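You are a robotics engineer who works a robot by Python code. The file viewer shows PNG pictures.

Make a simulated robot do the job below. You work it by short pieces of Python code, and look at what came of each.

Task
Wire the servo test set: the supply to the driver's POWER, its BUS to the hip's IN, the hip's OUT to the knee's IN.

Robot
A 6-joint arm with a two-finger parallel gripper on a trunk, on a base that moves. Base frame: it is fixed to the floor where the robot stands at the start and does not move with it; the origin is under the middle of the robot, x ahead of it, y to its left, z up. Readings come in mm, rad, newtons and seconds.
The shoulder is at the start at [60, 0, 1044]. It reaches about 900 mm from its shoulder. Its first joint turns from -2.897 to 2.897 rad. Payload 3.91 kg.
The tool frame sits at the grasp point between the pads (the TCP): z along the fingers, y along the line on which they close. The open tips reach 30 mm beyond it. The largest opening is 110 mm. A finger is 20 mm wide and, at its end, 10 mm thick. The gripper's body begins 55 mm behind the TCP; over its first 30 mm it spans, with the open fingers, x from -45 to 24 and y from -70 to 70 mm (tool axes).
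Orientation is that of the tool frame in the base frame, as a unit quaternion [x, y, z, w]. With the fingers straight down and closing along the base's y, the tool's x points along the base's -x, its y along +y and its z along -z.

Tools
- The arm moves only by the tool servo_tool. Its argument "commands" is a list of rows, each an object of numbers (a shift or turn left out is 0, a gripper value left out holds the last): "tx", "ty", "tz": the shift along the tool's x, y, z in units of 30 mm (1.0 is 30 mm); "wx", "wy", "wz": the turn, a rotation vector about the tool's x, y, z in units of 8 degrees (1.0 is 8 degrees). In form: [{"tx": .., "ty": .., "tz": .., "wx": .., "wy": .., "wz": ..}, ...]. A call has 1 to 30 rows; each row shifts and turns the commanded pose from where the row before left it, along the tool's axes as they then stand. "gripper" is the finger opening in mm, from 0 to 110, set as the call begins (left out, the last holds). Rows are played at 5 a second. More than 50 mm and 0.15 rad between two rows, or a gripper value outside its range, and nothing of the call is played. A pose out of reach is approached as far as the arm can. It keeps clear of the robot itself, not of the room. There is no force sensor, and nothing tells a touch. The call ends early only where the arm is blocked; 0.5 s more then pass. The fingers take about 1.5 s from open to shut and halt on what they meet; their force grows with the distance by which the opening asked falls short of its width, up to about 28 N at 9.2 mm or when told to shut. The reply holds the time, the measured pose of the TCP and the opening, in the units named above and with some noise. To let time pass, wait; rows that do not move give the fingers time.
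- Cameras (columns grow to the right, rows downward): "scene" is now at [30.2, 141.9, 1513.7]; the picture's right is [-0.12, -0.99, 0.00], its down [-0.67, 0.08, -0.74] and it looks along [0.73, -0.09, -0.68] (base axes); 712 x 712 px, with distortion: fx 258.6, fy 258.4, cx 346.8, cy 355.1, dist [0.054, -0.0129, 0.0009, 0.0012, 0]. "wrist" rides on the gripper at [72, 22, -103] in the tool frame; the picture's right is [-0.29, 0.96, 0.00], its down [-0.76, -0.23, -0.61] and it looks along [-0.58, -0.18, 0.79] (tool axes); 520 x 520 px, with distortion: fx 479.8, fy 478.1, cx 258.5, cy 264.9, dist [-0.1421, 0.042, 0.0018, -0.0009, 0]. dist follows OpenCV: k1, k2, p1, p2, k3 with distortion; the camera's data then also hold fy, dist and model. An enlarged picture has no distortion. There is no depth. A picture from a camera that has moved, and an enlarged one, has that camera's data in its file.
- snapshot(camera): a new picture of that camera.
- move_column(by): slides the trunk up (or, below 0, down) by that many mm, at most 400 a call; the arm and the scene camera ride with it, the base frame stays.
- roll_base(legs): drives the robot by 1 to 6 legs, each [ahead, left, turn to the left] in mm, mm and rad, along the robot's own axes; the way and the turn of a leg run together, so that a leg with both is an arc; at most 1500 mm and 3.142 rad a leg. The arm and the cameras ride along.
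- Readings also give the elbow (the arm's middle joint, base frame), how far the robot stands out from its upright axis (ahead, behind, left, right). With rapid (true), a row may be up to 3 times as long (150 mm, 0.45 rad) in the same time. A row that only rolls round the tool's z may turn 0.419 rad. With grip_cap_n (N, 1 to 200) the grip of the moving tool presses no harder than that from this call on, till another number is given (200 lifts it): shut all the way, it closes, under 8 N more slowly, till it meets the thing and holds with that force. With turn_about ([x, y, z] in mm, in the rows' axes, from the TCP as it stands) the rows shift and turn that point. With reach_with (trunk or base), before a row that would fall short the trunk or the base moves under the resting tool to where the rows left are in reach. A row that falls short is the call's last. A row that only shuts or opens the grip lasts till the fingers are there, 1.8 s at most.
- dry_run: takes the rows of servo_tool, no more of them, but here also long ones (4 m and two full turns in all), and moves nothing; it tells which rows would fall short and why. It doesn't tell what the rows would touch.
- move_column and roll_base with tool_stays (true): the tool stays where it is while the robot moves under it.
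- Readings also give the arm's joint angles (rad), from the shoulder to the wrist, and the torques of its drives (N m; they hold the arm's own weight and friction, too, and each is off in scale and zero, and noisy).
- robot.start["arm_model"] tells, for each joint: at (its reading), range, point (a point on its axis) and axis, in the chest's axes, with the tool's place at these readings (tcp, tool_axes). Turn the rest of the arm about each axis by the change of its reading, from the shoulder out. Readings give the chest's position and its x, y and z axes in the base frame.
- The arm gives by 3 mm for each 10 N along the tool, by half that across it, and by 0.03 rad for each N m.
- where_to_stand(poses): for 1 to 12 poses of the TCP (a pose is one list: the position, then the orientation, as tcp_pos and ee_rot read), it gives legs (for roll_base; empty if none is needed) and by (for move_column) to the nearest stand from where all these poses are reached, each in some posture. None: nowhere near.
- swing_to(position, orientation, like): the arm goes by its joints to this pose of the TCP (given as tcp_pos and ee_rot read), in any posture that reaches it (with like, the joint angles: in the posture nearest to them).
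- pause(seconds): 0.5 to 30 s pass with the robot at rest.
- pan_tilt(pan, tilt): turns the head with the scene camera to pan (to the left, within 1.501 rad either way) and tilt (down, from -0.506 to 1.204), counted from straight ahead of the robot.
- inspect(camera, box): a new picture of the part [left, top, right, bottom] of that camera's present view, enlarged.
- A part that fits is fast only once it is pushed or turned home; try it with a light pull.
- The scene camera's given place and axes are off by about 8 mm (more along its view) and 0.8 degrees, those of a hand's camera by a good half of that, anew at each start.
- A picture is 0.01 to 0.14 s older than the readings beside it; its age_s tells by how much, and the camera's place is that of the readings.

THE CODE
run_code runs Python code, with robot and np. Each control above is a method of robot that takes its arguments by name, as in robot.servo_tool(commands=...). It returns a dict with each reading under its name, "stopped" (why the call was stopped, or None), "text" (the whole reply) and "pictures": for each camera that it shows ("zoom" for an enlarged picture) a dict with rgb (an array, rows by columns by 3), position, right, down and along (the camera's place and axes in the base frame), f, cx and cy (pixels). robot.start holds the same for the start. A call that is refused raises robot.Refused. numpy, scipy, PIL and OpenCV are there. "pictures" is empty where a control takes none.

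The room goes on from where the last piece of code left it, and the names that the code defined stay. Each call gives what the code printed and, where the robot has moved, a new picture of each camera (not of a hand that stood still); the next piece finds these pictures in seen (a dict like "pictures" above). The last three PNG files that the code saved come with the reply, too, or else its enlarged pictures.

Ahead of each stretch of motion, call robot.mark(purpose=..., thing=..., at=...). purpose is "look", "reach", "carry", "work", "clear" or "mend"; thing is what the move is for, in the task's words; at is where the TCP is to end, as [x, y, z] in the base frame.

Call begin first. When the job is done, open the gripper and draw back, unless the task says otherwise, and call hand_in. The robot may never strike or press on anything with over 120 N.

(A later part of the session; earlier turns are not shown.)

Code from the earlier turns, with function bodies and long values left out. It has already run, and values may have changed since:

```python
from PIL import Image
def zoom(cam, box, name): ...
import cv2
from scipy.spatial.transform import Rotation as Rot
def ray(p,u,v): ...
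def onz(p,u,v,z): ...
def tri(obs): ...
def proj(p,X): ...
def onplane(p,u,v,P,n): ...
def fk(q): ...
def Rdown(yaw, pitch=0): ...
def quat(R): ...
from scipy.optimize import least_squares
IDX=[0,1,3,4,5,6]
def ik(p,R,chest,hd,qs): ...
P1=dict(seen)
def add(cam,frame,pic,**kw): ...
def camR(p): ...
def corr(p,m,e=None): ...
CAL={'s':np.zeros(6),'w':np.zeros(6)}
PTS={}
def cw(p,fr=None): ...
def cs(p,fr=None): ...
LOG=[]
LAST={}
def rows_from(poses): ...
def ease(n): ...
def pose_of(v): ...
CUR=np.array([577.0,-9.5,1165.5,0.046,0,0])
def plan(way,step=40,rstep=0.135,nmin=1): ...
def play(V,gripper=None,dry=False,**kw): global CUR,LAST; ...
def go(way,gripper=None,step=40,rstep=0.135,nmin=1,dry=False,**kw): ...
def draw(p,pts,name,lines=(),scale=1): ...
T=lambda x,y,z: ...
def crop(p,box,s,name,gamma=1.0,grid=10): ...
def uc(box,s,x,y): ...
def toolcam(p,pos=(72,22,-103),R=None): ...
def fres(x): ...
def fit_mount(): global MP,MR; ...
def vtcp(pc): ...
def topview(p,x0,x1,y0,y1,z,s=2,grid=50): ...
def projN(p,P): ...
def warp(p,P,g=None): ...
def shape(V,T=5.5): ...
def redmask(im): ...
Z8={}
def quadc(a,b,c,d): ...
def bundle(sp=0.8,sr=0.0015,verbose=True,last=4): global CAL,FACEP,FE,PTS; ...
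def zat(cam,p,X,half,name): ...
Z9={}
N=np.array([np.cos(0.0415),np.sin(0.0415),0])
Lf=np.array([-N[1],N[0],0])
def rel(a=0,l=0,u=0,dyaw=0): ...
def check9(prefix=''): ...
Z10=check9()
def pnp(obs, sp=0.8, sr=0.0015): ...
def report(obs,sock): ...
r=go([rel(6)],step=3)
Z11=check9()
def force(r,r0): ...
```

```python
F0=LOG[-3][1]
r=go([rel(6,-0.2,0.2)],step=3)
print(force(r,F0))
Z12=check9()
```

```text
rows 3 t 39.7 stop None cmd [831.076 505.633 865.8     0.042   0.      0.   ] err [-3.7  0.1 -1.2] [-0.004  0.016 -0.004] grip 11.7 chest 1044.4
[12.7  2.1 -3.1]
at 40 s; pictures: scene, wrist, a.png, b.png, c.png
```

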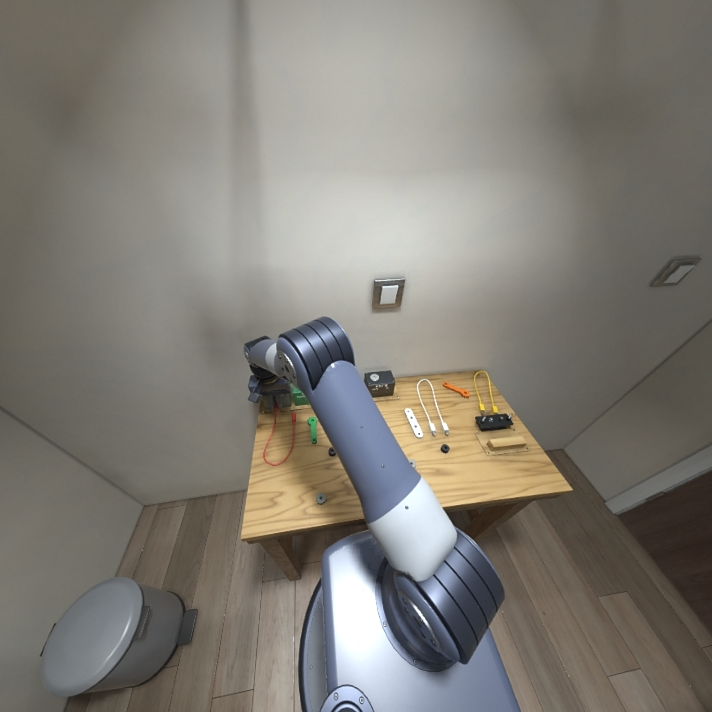

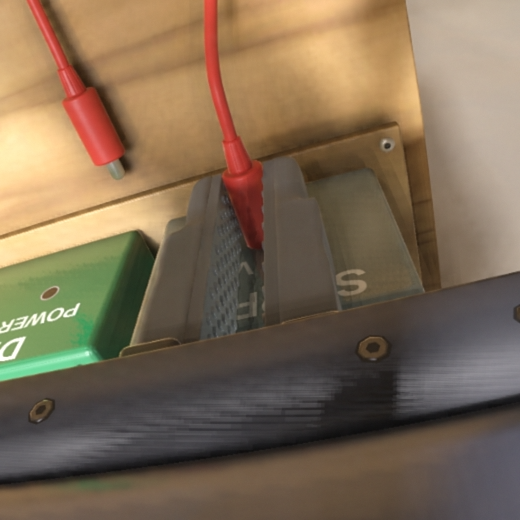

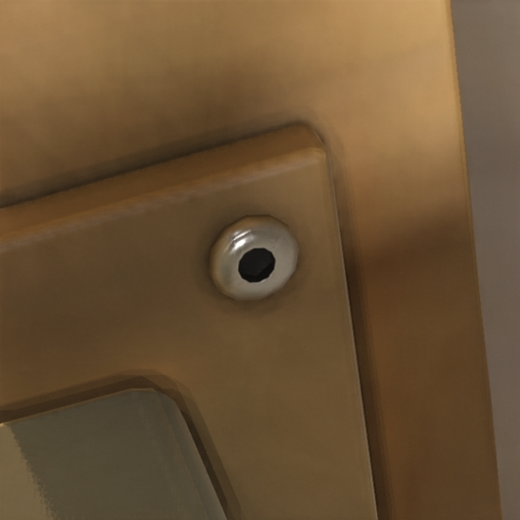

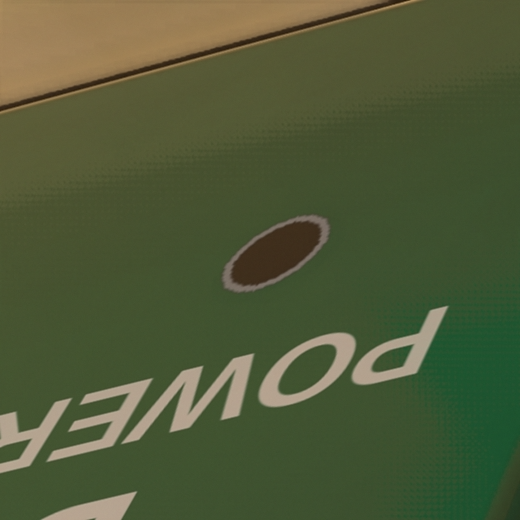

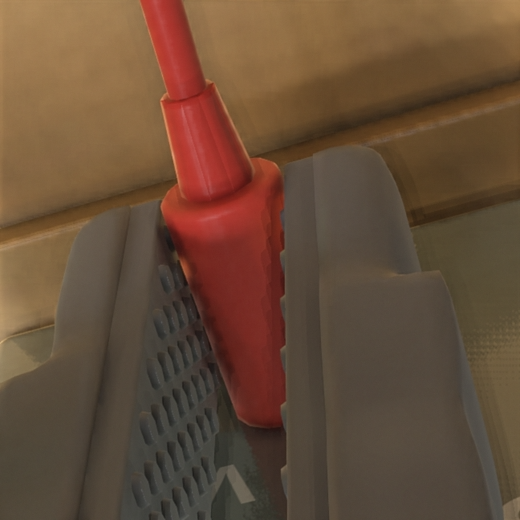

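```python
report([(Z12['scr'],'bFL',256.5,265),(Z12['pow'],'pow',276,253.5)],'sup');
```

```text
e [ 0.0807 -0.2117  0.3735  0.0002 -0.0003 -0.0007] res [ 0.1  0.2 -0.1 -0.1]
vtcp-cmd [-1.65 -2.67 -4.05] rot [-0.0038  0.0176 -0.0028] socket in tool [-15.26  -0.21  26.7 ]
at 40 s; pictures: none, as the robot has not moved
```

```python
r=go([rel(3.5)],step=3)
print(force(r,F0))
Z13=check9()
def blob(p,guess,rad=60,thr=None):
    # centre of the dark patch near the guess
    g=cv2.GaussianBlur(p['rgb'].astype(np.float32).mean(2),(0,0),1.2)
    u,v=map(int,guess);v0=np.median(g[v-3:v+4,u-3:u+4])
    yy,xx=np.mgrid[:g.shape[0],:g.shape[1]];M=(xx-u)**2+(yy-v)**2<rad**2
    hi=np.percentile(g[M],97);t=thr or v0+0.35*(hi-v0)
    n,lab=cv2.connectedComponents(((g<t)&M).astype(np.uint8));m=lab==lab[v,u]
    return float(xx[m].mean()),float(yy[m].mean()),int(m.sum())
print(blob(Z12['scr'],(256,265),40),blob(Z12['pow'],(276,253),70))
def auto9(Z):
    a=blob(Z['scr'],proj(cw(Z['scr']),PTS['bFL']),40);b=blob(Z['pow'],proj(cw(Z['pow']),PTS['pow']),70);print(a,b)
    return report([(Z['scr'],'bFL',*a[:2]),(Z['pow'],'pow',*b[:2])],'sup')
auto9(Z13);
```

```text
rows 2 t 40.4 stop None cmd [834.573 505.779 865.8     0.042   0.      0.   ] err [-6.8 -0.1 -1. ] [-0.007  0.028 -0.   ] grip 11.7 chest 1044.6
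[22.7  1.7 -4. ]
(256.19371196754565, 264.6774847870183, 986) (275.59193101324297, 252.92670157068062, 3247)
(257.07494866529777, 261.5811088295688, 974) (257.24812734082394, 256.1189138576779, 3204)
e [ 0.8582 -0.0288 -0.7009 -0.     -0.0002  0.0004] res [-0.2  0.   0.2  0. ]
vtcp-cmd [-4.71 -2.81 -3.78] rot [-0.004   0.0283 -0.0022] socket in tool [-15.11  -0.21  26.81]
at 40 s; pictures: scene, wrist, a.png, b.png, c.png
```

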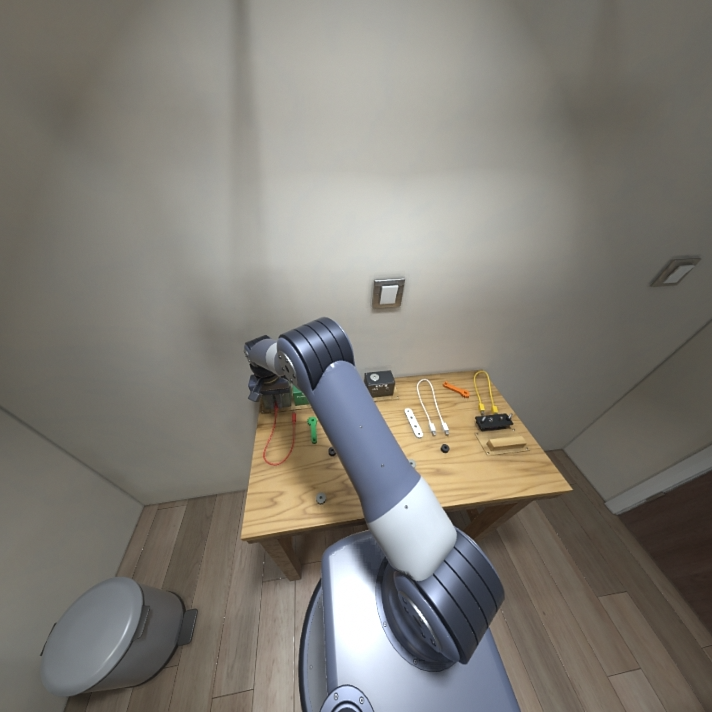

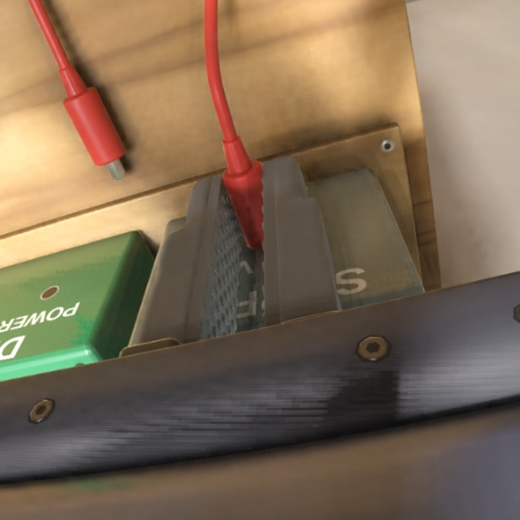

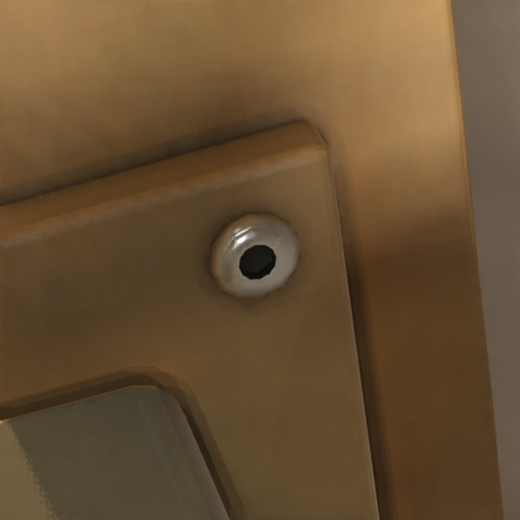

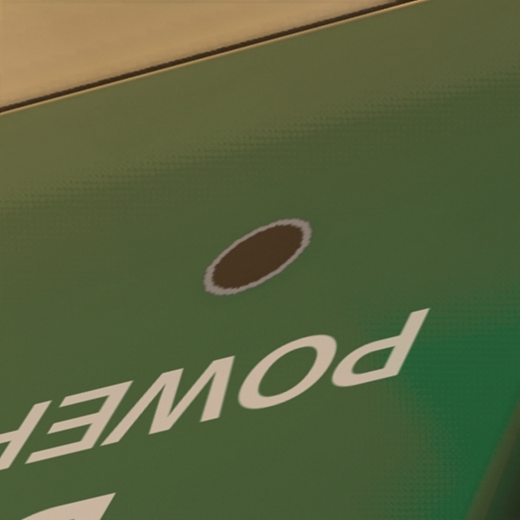

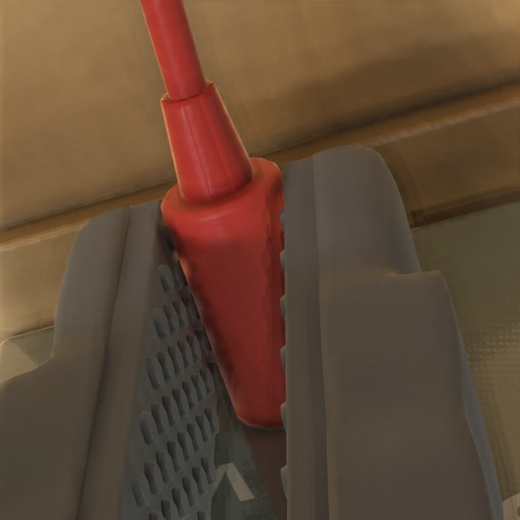

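```python
r=go([rel(-10.3,-0.3,0.3)],step=4)
print(force(r,F0))
Z14=check9();auto9(Z14);
```

```text
rows 4 t 41.5 stop None cmd [824.295 505.052 866.1     0.042   0.      0.   ] err [ 2.7  0.4 -1.7] [ 0.004  0.002 -0.002] grip 11.7 chest 1043.8
[-1.2 -1.7  0.9]
(270.2058526740666, 270.7840565085772, 991) (285.4394349263601, 262.21190261496844, 3327)
e [-0.5403 -0.763   0.2558 -0.0006  0.0002 -0.0001] res [-0.  -0.1 -0.1  0.1]
vtcp-cmd [ 4.62 -2.24 -4.6 ] rot [ 0.0011  0.0018 -0.0017] socket in tool [-15.34  -0.22  26.68]
at 41 s; pictures: scene, wrist, a.png, b.png, c.png
```

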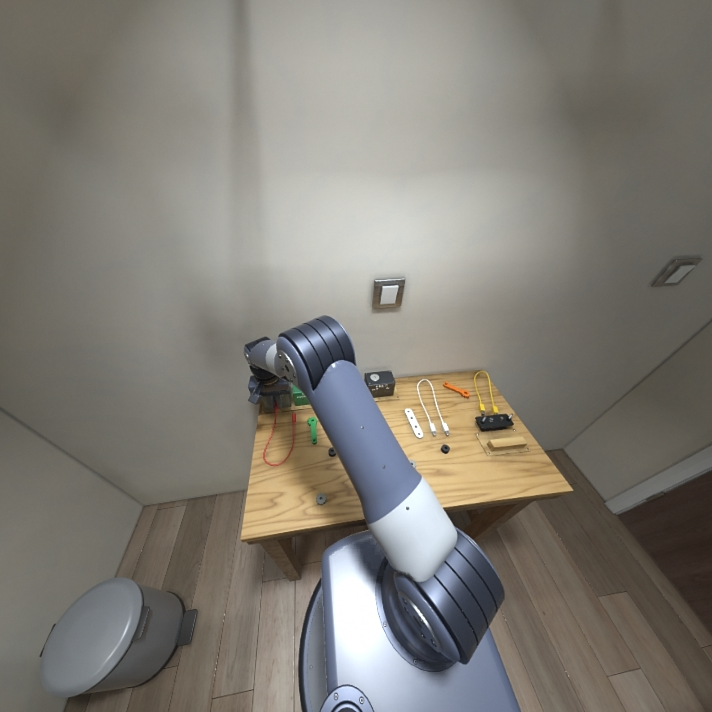

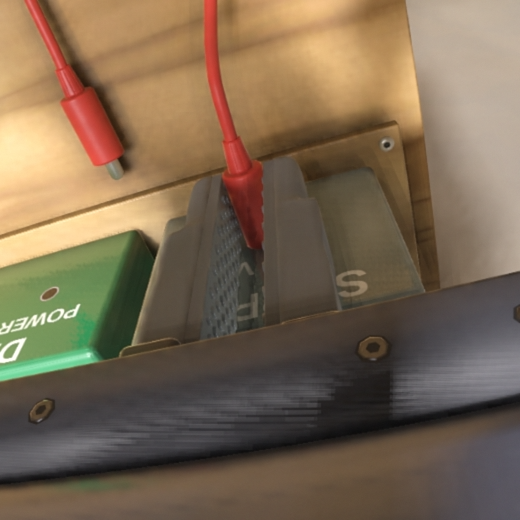

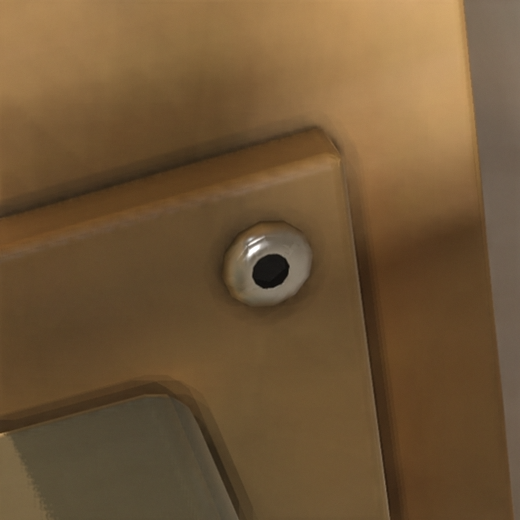

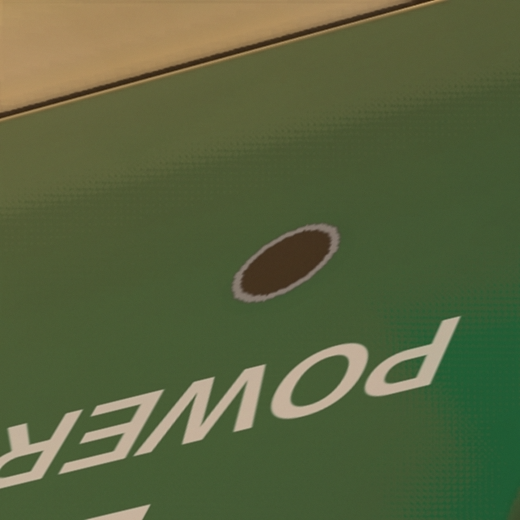

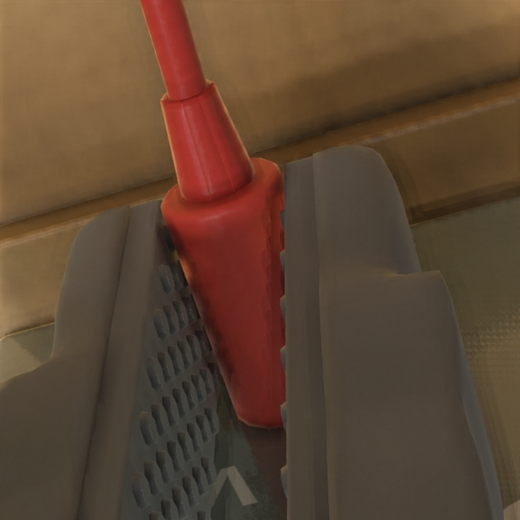

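```python
Z14['r2']=zoom('wrist',[30,50,170,190],'a.png')
e14=np.array([-0.5403,-0.763,0.2558,-0.0006,0.0002,-0.0001])
def tv(p,c,z,half=35,s=10,name='b.png',yaw=0.0):
    # top view round c=(x,y) on the plane z; up is +x, left is +y; 5 mm ticks
    n=int(2*half*s);a=half-np.arange(n)/s
    X,Y=np.meshgrid(c[0]+a,c[1]+a,indexing='ij');im=warp(p,np.stack([X,Y,np.full_like(X,z)],-1))
    for k in range(-half,half+1):
        i=int((half-k)*s)
        if 0<=i<n and k%10==0:
            im[i]=im[i]*0.7;im[:,i]=im[:,i]*0.7
            cv2.putText(im,'%g'%(c[0]+k),(2,i-2),0,0.4,(255,255,255));cv2.putText(im,'%g'%(c[1]+k),(i+2,n-4),0,0.4,(255,255,255))
    if name: Image.fromarray(im).save(name)
    return im
tv(corr(Z14['r2'],CAL['w'],e14),(800,440),802.5);
```

```text
at 41 s; pictures: a.png, b.png
```

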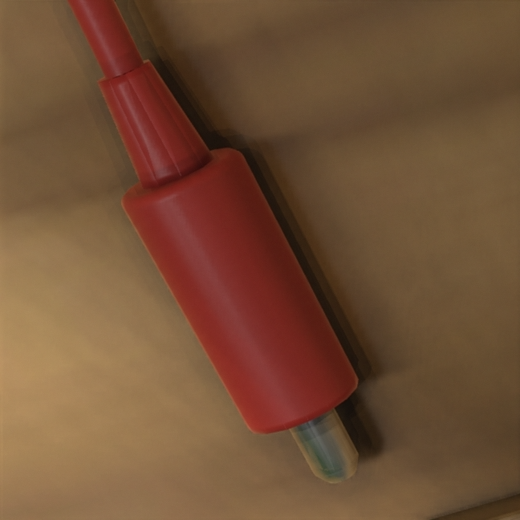

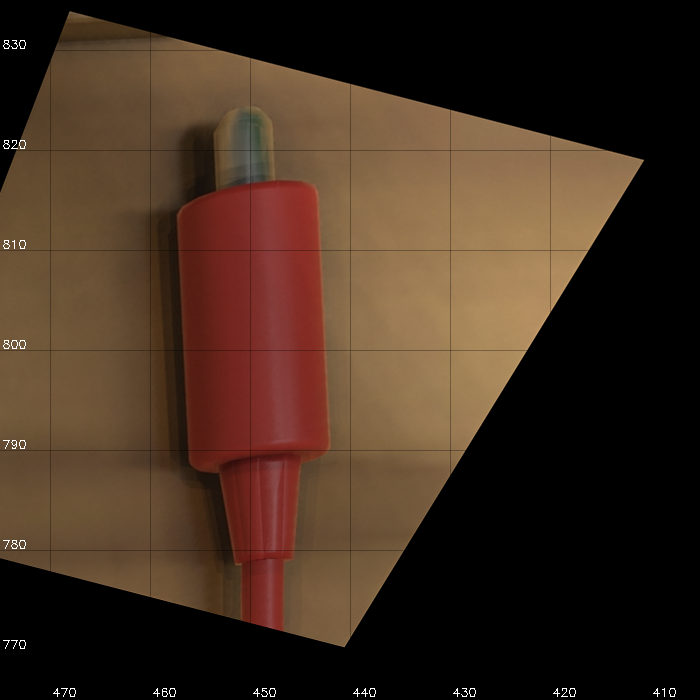

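```python
robot.mark(purpose='clear',thing='red plug in the supply',at=[815,503,890])
r=robot.servo_tool(commands=[{}],gripper=28);print(r['gripper_width'])
robot.mark(purpose='reach',thing='red power lead, second plug',at=[798,451,832])
r=go([[820,505,886,0.042],[803,480,897,0.043],[796.5,454,878,0.045],[796.5,452.4,845,0.045]],step=22)
w=robot.snapshot(camera='wrist')['pictures']['wrist']
Z15={'r2':zoom('wrist',[170,100,340,270],'a.png')}
Z15['scr']=zat('wrist',cw(w),PTS['bFL'],45,'c.png')
q=cw(Z15['r2']);vp,vR=vtcp(q);print(vp,vp-CUR[:3])
tv(q,(800,450),802.5);
```

```text
27.6
rows 8 t 44.2 stop None cmd [796.5   452.4   845.      0.045   0.      0.   ] err [ 2.1 -1.1 -1.8] [ 0.002  0.004 -0.005] grip 27.6 chest 1043.8
[800.0023 449.8017 841.4665] [ 3.5023 -2.5983 -3.5335]
at 44 s; pictures: scene, wrist, a.png, c.png, b.png
```

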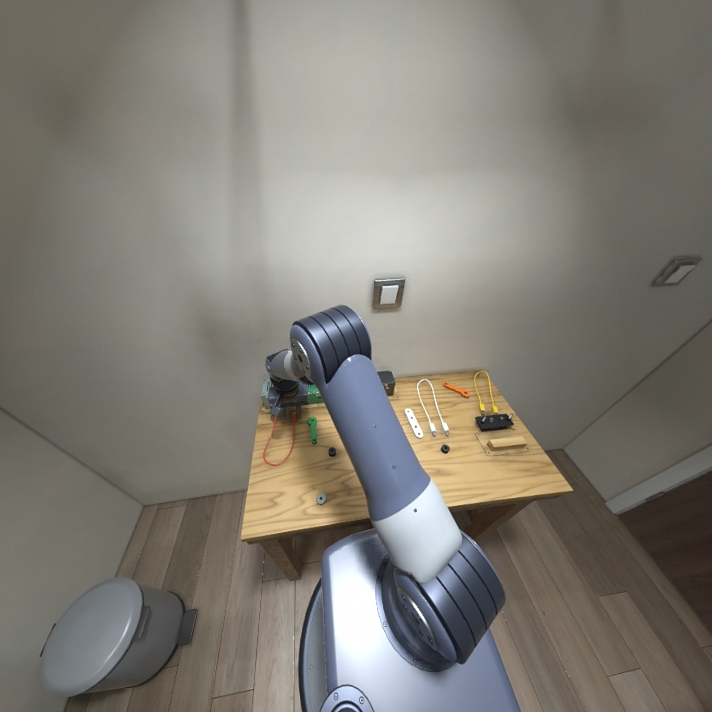

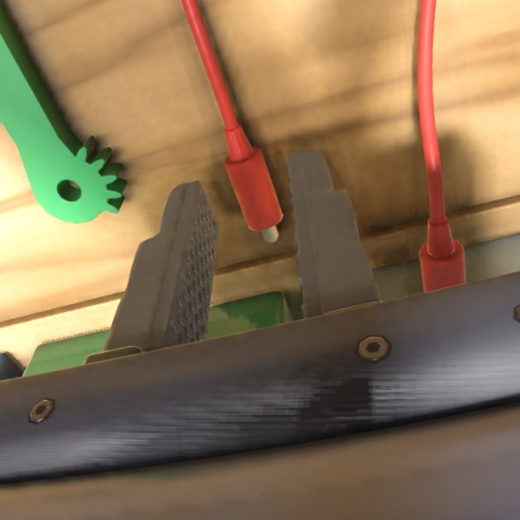

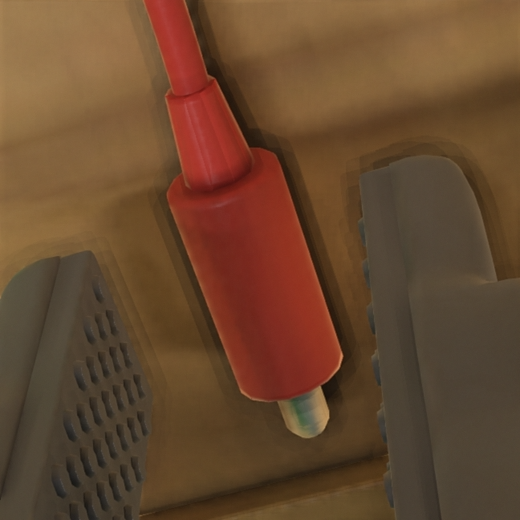

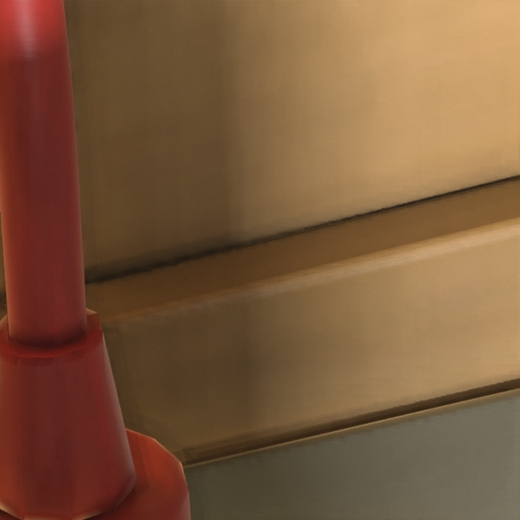

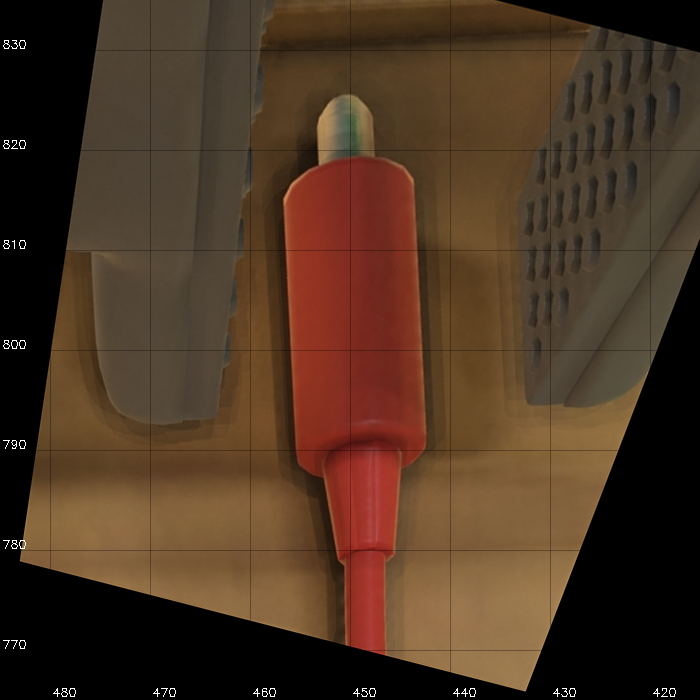

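```python
r=go([[796.7,452.1,833.6,0.047]],step=8)
Z16={'pre':zoom('wrist',[170,110,340,280],'a.png')}
r=robot.servo_tool(commands=[{}],gripper=0);print(r['gripper_width'],r['tcp_pos'])
Z16['p']=zoom('wrist',[170,110,340,280],'b.png')
print(vtcp(cw(Z16['pre']))[0],vtcp(cw(Z16['p']))[0])
Image.fromarray(((Z16['p']['rgb'].astype(int)+Z9['gap']['rgb'].astype(int)*0+Z10['p']['rgb'])//2).astype(np.uint8)).save('c.png')
```

```text
rows 2 t 45.1 stop None cmd [796.7   452.1   833.6     0.047   0.      0.   ] err [ 2.3  0.2 -0.3] [ 0.002  0.004 -0.007] grip 27.6 chest 1043.8
11.9 [798.6, 452.3, 833.4]
[799.3043 449.2184 829.8957] [798.9339 449.3115 830.0663]
at 46 s; pictures: scene, wrist, a.png, b.png, c.png
```

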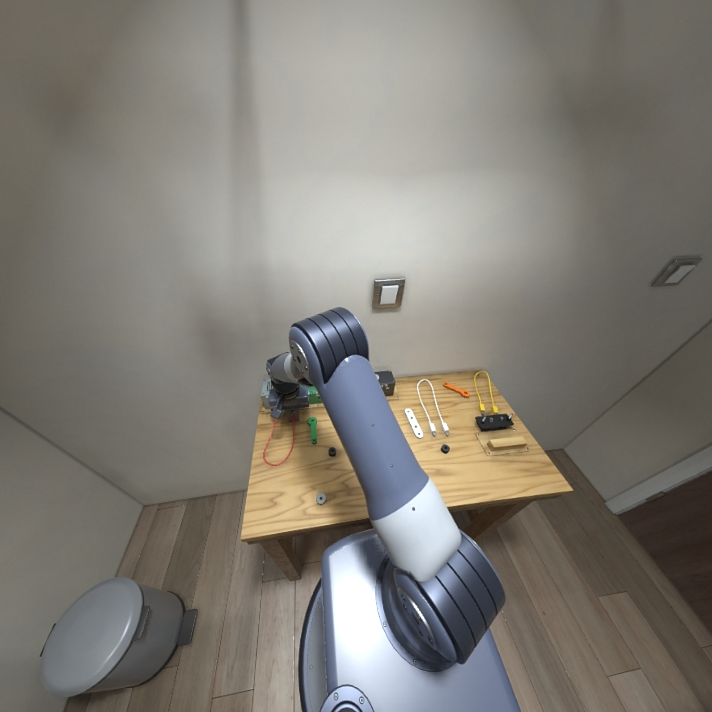

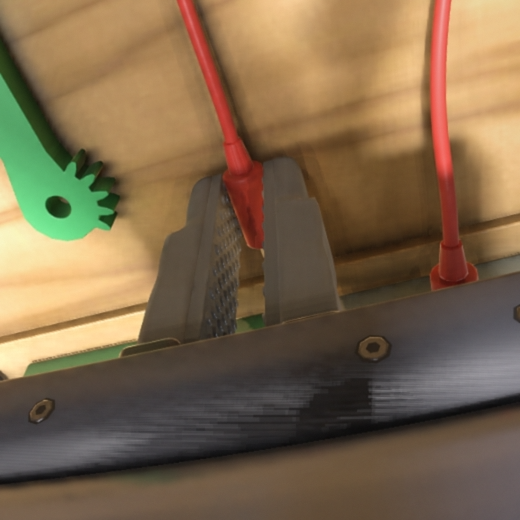

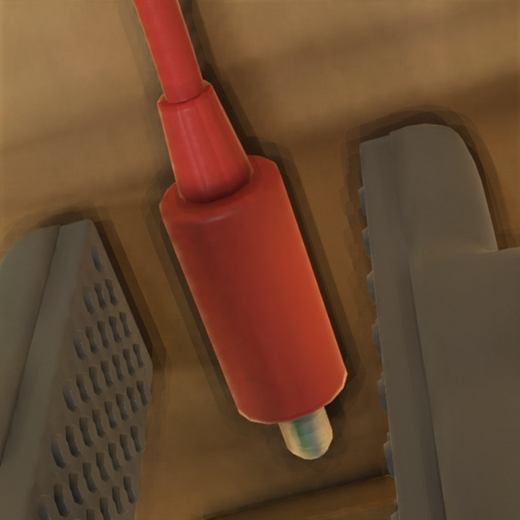

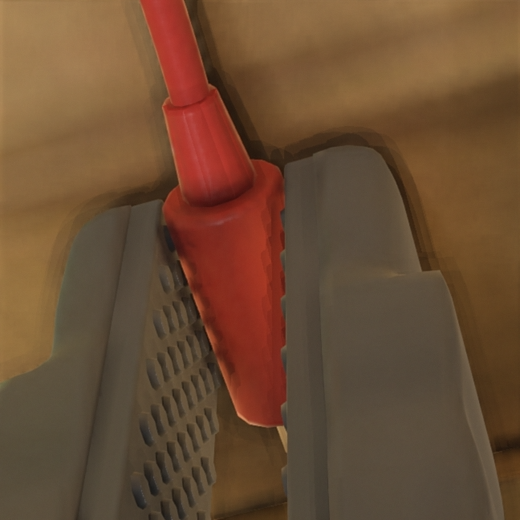

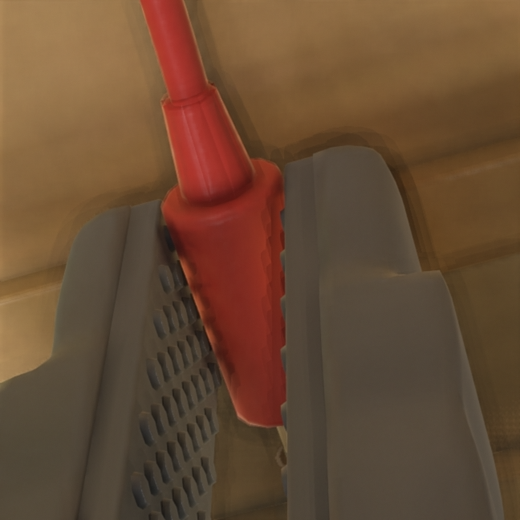

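```python
robot.mark(purpose='carry',thing='second red plug to the driver POWER socket',at=[814,420,866])
r=go([[797,449,850,0.046],[803,426,866,0.043],[812,420.8,866.6,0.043]],step=16)
w=robot.snapshot(camera='wrist')['pictures']['wrist']
Z17={}
Z17['bus']=zat('wrist',cw(w),PTS['bus'],45,'a.png')
Z17['gap']=zoom('wrist',[200,220,310,330],'b.png')
Z17['R']=zoom('wrist',[310,130,520,340],'c.png')
```

```text
rows 5 t 47.5 stop None cmd [812.    420.8   866.6     0.043   0.      0.   ] err [ 1.7 -0.6 -1.9] [ 0.002  0.004 -0.003] grip 11.9 chest 1043.8
at 47 s; pictures: scene, wrist, a.png, b.png, c.png
```

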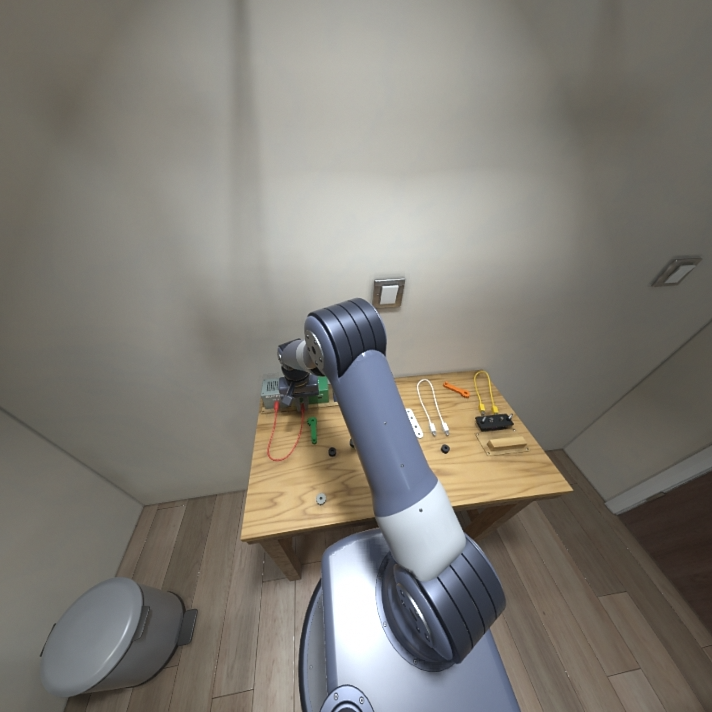

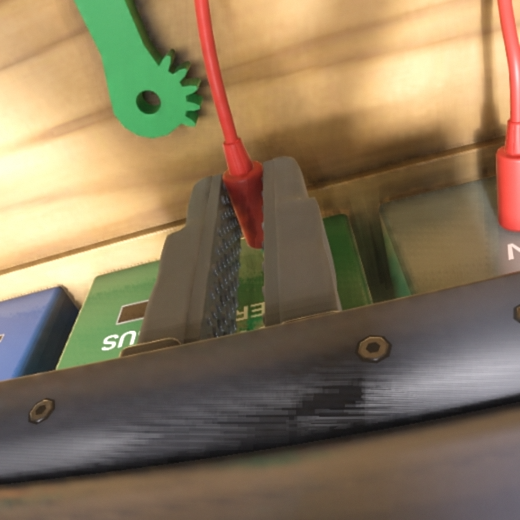

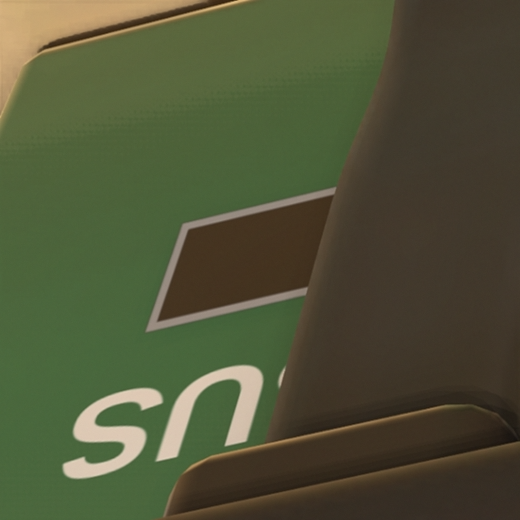

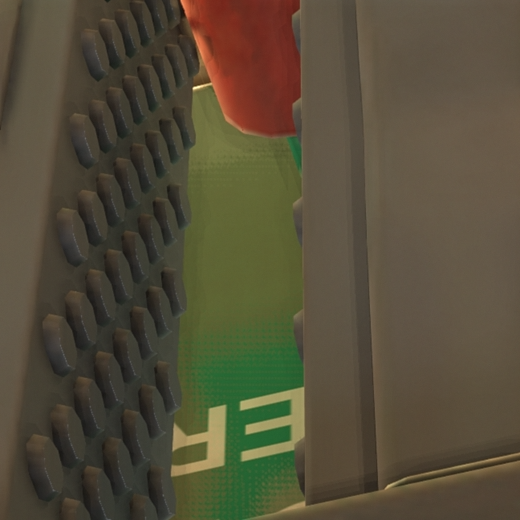

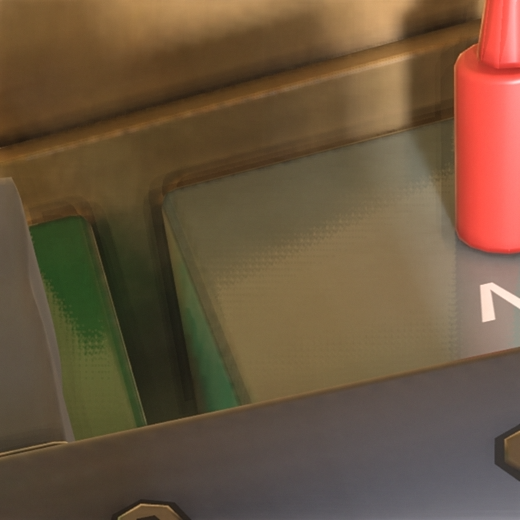

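```python
def onface(p,u,v):
    n=np.array([1,FACEP[1],0]);return onplane(p,u,v,np.array([FACEP[0],503,0]),n)
def faceview(p,yc,zc=842,hy=30,hz=20,s=12):
    ys=yc+hy-np.arange(int(2*hy*s))/s;zs=zc+hz-np.arange(int(2*hz*s))/s
    Z_,Y=np.meshgrid(zs,ys,indexing='ij');X=FACEP[0]+FACEP[1]*(503-Y)
    return warp(p,np.stack([X,Y,Z_],-1))
q8=cw(Z8['bus'],'w8')
BC={n:onface(q8,*uv) for n,uv in dict(BR=(225,189),BL=(364,158),TL=(329,243),TR=(184,276)).items()}
print(BC)
q9=cw(Z9['pow'],'w9')
a=faceview(q9,412);b=faceview(cw(Z17['gap']),412)
Image.fromarray(np.vstack([a,b])).save('a.png')
(vp,vR),e,rs=pnp([(Z17['bus'],BC['BR'],182,224),(Z17['bus'],BC['TR'],146,332),(Z17['R'],'tVa',483,322)])
print(e,rs,vp-CUR[:3],vR.T@(PTS['pow']-vp))
b=faceview(corr(Z17['gap'],CAL['w'],e),412)
Image.fromarray((a//2+b//2)).save('b.png')
```

```text
{'BR': array([850.3211, 356.2462, 829.8154]), 'BL': array([849.7376, 370.2899, 829.9364]), 'TL': array([849.7354, 370.3443, 840.4816]), 'TR': array([850.3202, 356.2671, 840.5651])}
[ 0.5702  0.0129 -0.1678 -0.0002 -0.0002  0.0005] [ 0.6352 -0.7496 -0.4552  0.8672 -0.211  -0.1775] [ 3.4583 -2.7148 -5.4983] [-32.4106  -0.1178  25.8188]
at 47 s; pictures: a.png, b.png
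```

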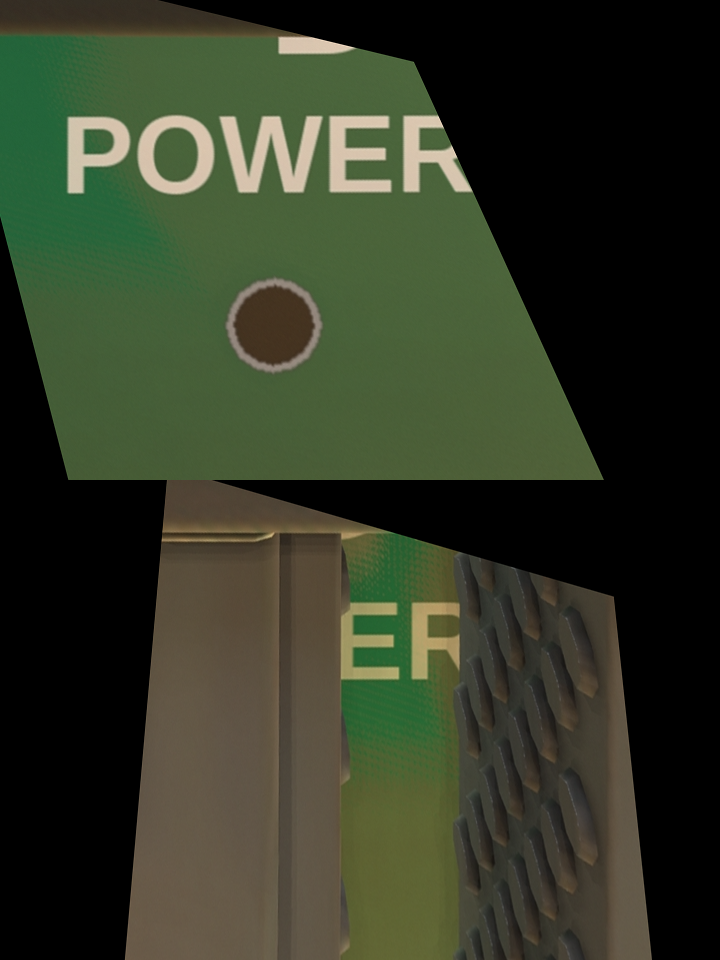

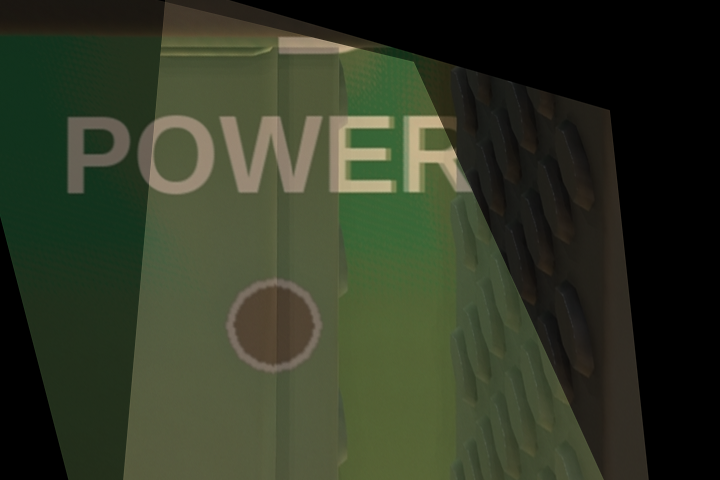

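```python
robot.mark(purpose='work',thing='red plug into the driver POWER socket',at=[831,421,867])
F0=LAST
r=go([rel(3,-0.35,1.1),rel(13,-0.35,1.0)],step=4)
f=force(r,F0);print(f)
Z18={'bus':zoom('wrist',[80,250,170,340],'a.png'),'p':zoom('wrist',[170,110,340,280],'c.png')}
if f[0]<9:
    r=go([rel(11.5)],step=4);print(force(r,F0))
    Z18['bus2']=zoom('wrist',[70,240,160,330],'a.png');Z18['gap']=zoom('wrist',[200,220,310,330],'b.png');Z18['p']=zoom('wrist',[170,110,340,280],'c.png')
```

```text
rows 5 t 48.8 stop None cmd [825.003 420.99  867.6     0.043   0.      0.   ] err [-0.3 -0.3 -2. ] [-0.002  0.008 -0.003] grip 11.9 chest 1042.6
[ 4.1 -1.2  0.3]
rows 4 t 49.8 stop None cmd [836.493 421.467 867.6     0.043   0.      0.   ] err [-4.9 -0.8 -1. ] [-0.004  0.018 -0.001] grip 11.9 chest 1043.7
[18.6 -0.  -1.5]
at 50 s; pictures: scene, wrist, a.png, b.png, c.png
```

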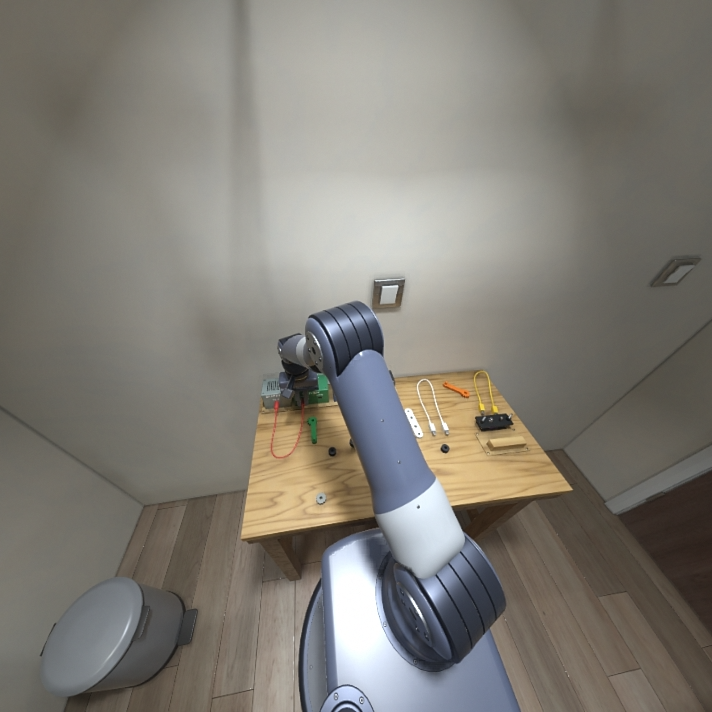

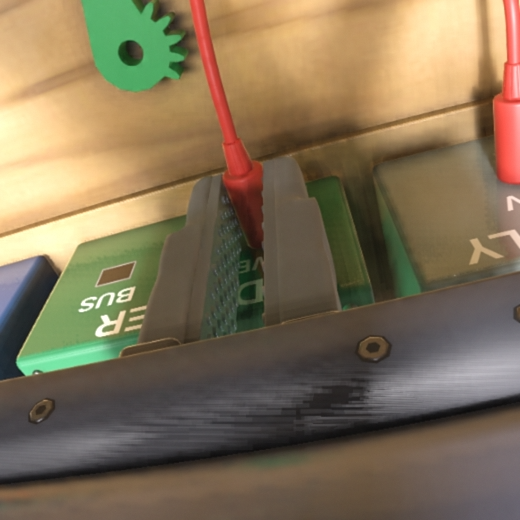

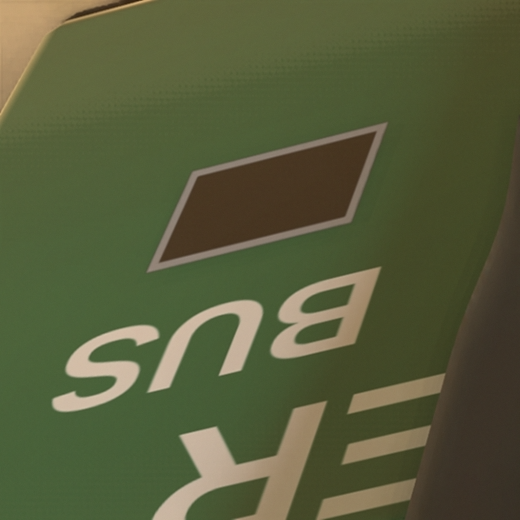

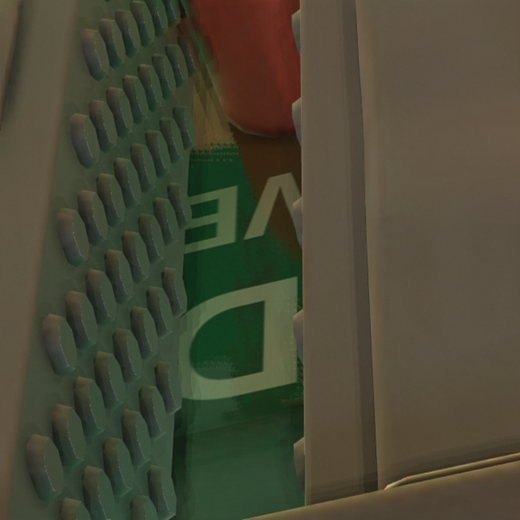

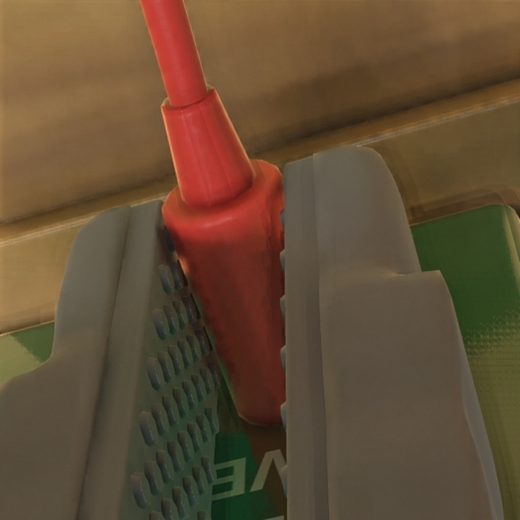

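```python
p=Z18['bus2']
Z18['V']=zoom('wrist',[430,160,520,250],'a.png')
report([(p,BC['BR'],192,172),(p,BC['BL'],388,122),(p,BC['TL'],351,222),(p,BC['TR'],147,272)],'pow');
```

```text
e [ 0.6998 -0.2377  0.192   0.0002 -0.0001  0.0001] res [ 1.2 -1.6 -1.   0.3 -0.1  0.3 -0.1  0.9]
vtcp-cmd [-3.02 -2.86 -5.07] rot [-0.0048  0.0184 -0.0017] socket in tool [-14.75   0.26  27.15]
at 50 s; pictures: a.png
```

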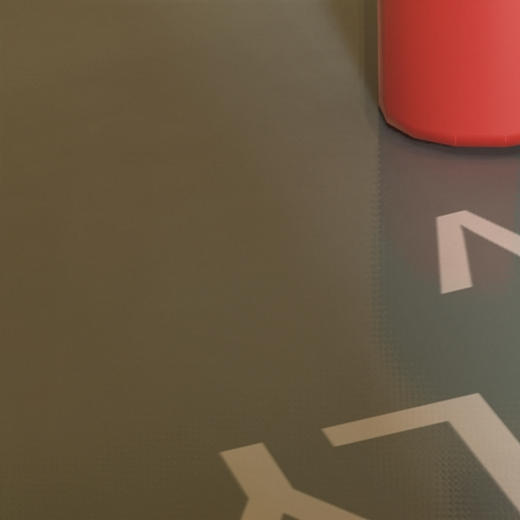

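```python
r=go([rel(-9.0)],step=4);print(force(r,F0))
Z19={'bus':zoom('wrist',[70,240,160,330],'c.png')}
q=cw(P1['wrist'],'w1')
def plen(p,pts,z):
    X=np.array([onz(p,u,v,z) for u,v in pts]);return np.linalg.norm(np.diff(X,axis=0),axis=1).sum().round(),X.round()
print(plen(q,[(286,182),(291,210),(297,245),(302,280),(309,297),(318,301),(329,294),(336,275),(334,240),(328,205),(322,175)],798))
print(plen(q,[(137,254),(140,280),(143,310),(147,333),(157,343),(169,336),(177,318),(175,285),(170,256)],798))
print(plen(q,[(174,58),(187,90),(199,130),(212,165),(226,183),(240,186),(254,179),(257,155),(242,113),(222,70),(213,42)],798))
Z19['R']=zoom('scene',[400,360,540,500],'b.png')
Image.fromarray(topview(cs(Z19['R']),600,1000,-300,130,803,2)).save('a.png')
```

```text
rows 4 t 50.8 stop None cmd [827.501 421.093 867.6     0.043   0.      0.   ] err [ 3.6 -0.4 -1.3] [ 0.     0.    -0.003] grip 11.9 chest 1044.0
[-2.7 -0.2  2.1]
(np.float64(378.0), array([[752., -22., 798.],
       [788., -24., 798.],
       [837., -27., 798.],
       [892., -32., 798.],
       [923., -29., 798.],
       [932., -19., 798.],
       [924.,  -3., 798.],
       [895.,  11., 798.],
       [841.,  17., 798.],
       [792.,  18., 798.],
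       [753.,  18., 798.]]))
(np.float64(328.0), array([[ 803., -219.,  798.],
       [ 842., -232.,  798.],
       [ 891., -248.,  798.],
       [ 934., -260.,  798.],
       [ 956., -254.,  798.],
       [ 947., -232.,  798.],
       [ 916., -209.,  798.],
       [ 861., -191.,  798.],
       [ 816., -181.,  798.]]))
(np.float64(328.0), array([[595., -96., 798.],
       [628., -94., 798.],
       [671., -95., 798.],
       [712., -94., 798.],
       [737., -86., 798.],
       [744., -72., 798.],
       [740., -55., 798.],
       [713., -45., 798.],
       [664., -48., 798.],
       [618., -55., 798.],
       [591., -56., 798.]]))
at 51 s; pictures: scene, wrist, c.png, b.png, a.png
```

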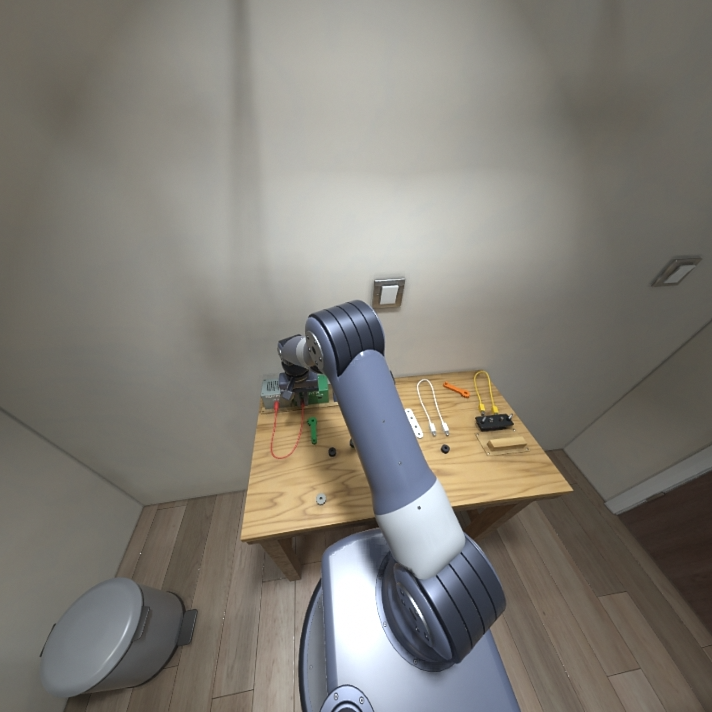

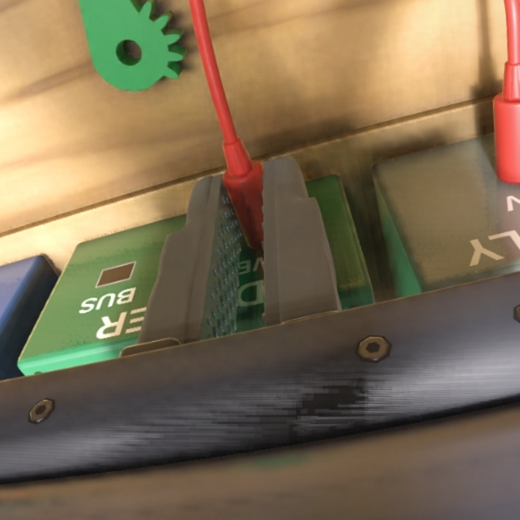

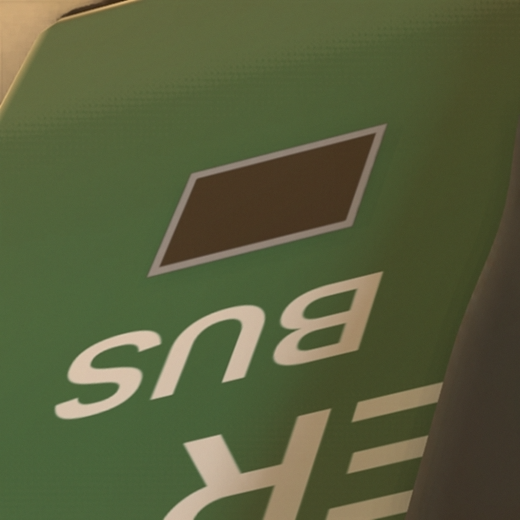

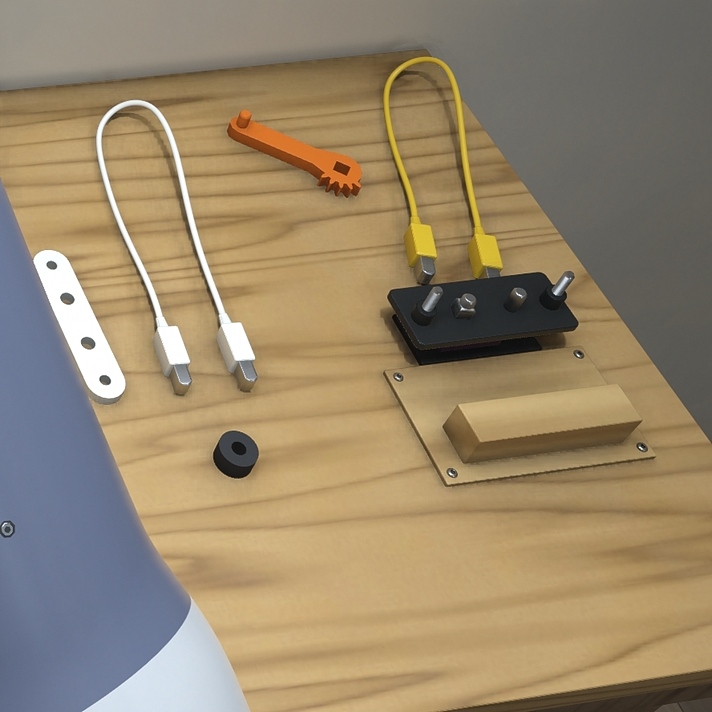

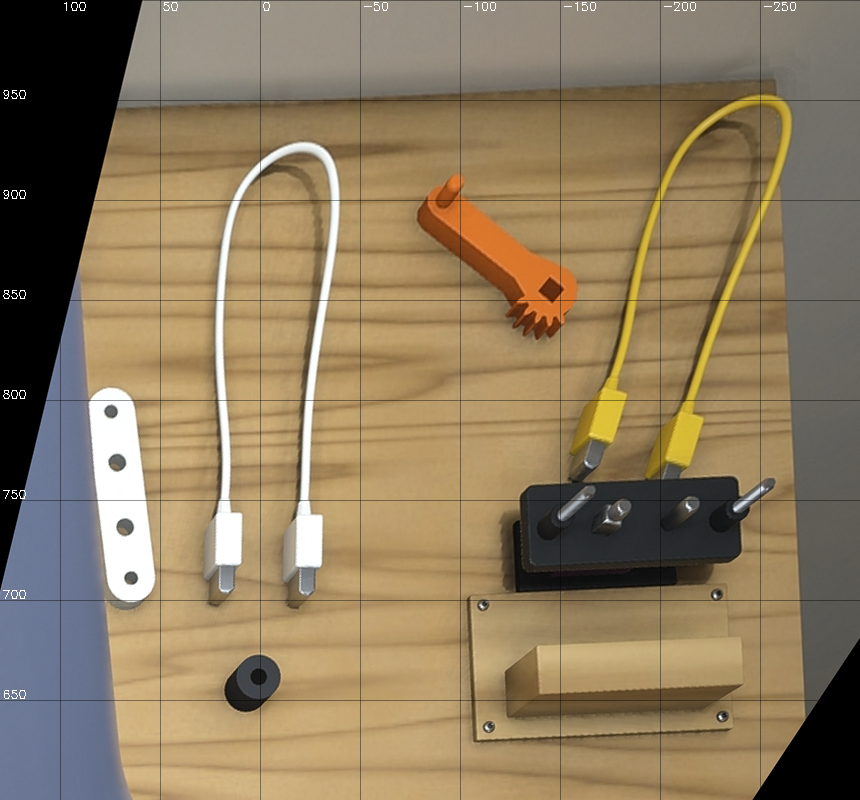

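```python
robot.mark(purpose='clear',thing='red plug in the driver',at=[815,415,915])
r=robot.servo_tool(commands=[{}],gripper=30)
robot.mark(purpose='reach',thing='white bus lead, first plug',at=[730,-24,845])
V=plan([[820,419,905,0.0],[790,370,955,-0.45],[750,170,975,-1.75],[733,10,935,-2.85],[730,-23,885,-3.14]],step=40,rstep=0.147)
print(len(V),play(V,dry=True))
r=play(V)
Z20={'wh':zoom('wrist',[130,60,330,260],'a.png')}
q=cw(Z20['wh']);vp,vR=vtcp(q);print(vp,vp-CUR[:3])
tv(q,(725,-5),812,half=40,s=9);
```

```text
25 every row is in reach
rows 25 t 57.4 stop None cmd [730.   -23.   885.    -3.14   0.     0.  ] err [ 1.5 -0.5 -0.6] [ 0.002  0.002 -0.002] grip 29.6 chest 1043.9
[729.3204 -24.8079 881.7991] [-0.6796 -1.8079 -3.2009]
at 57 s; pictures: scene, wrist, a.png, b.png
```

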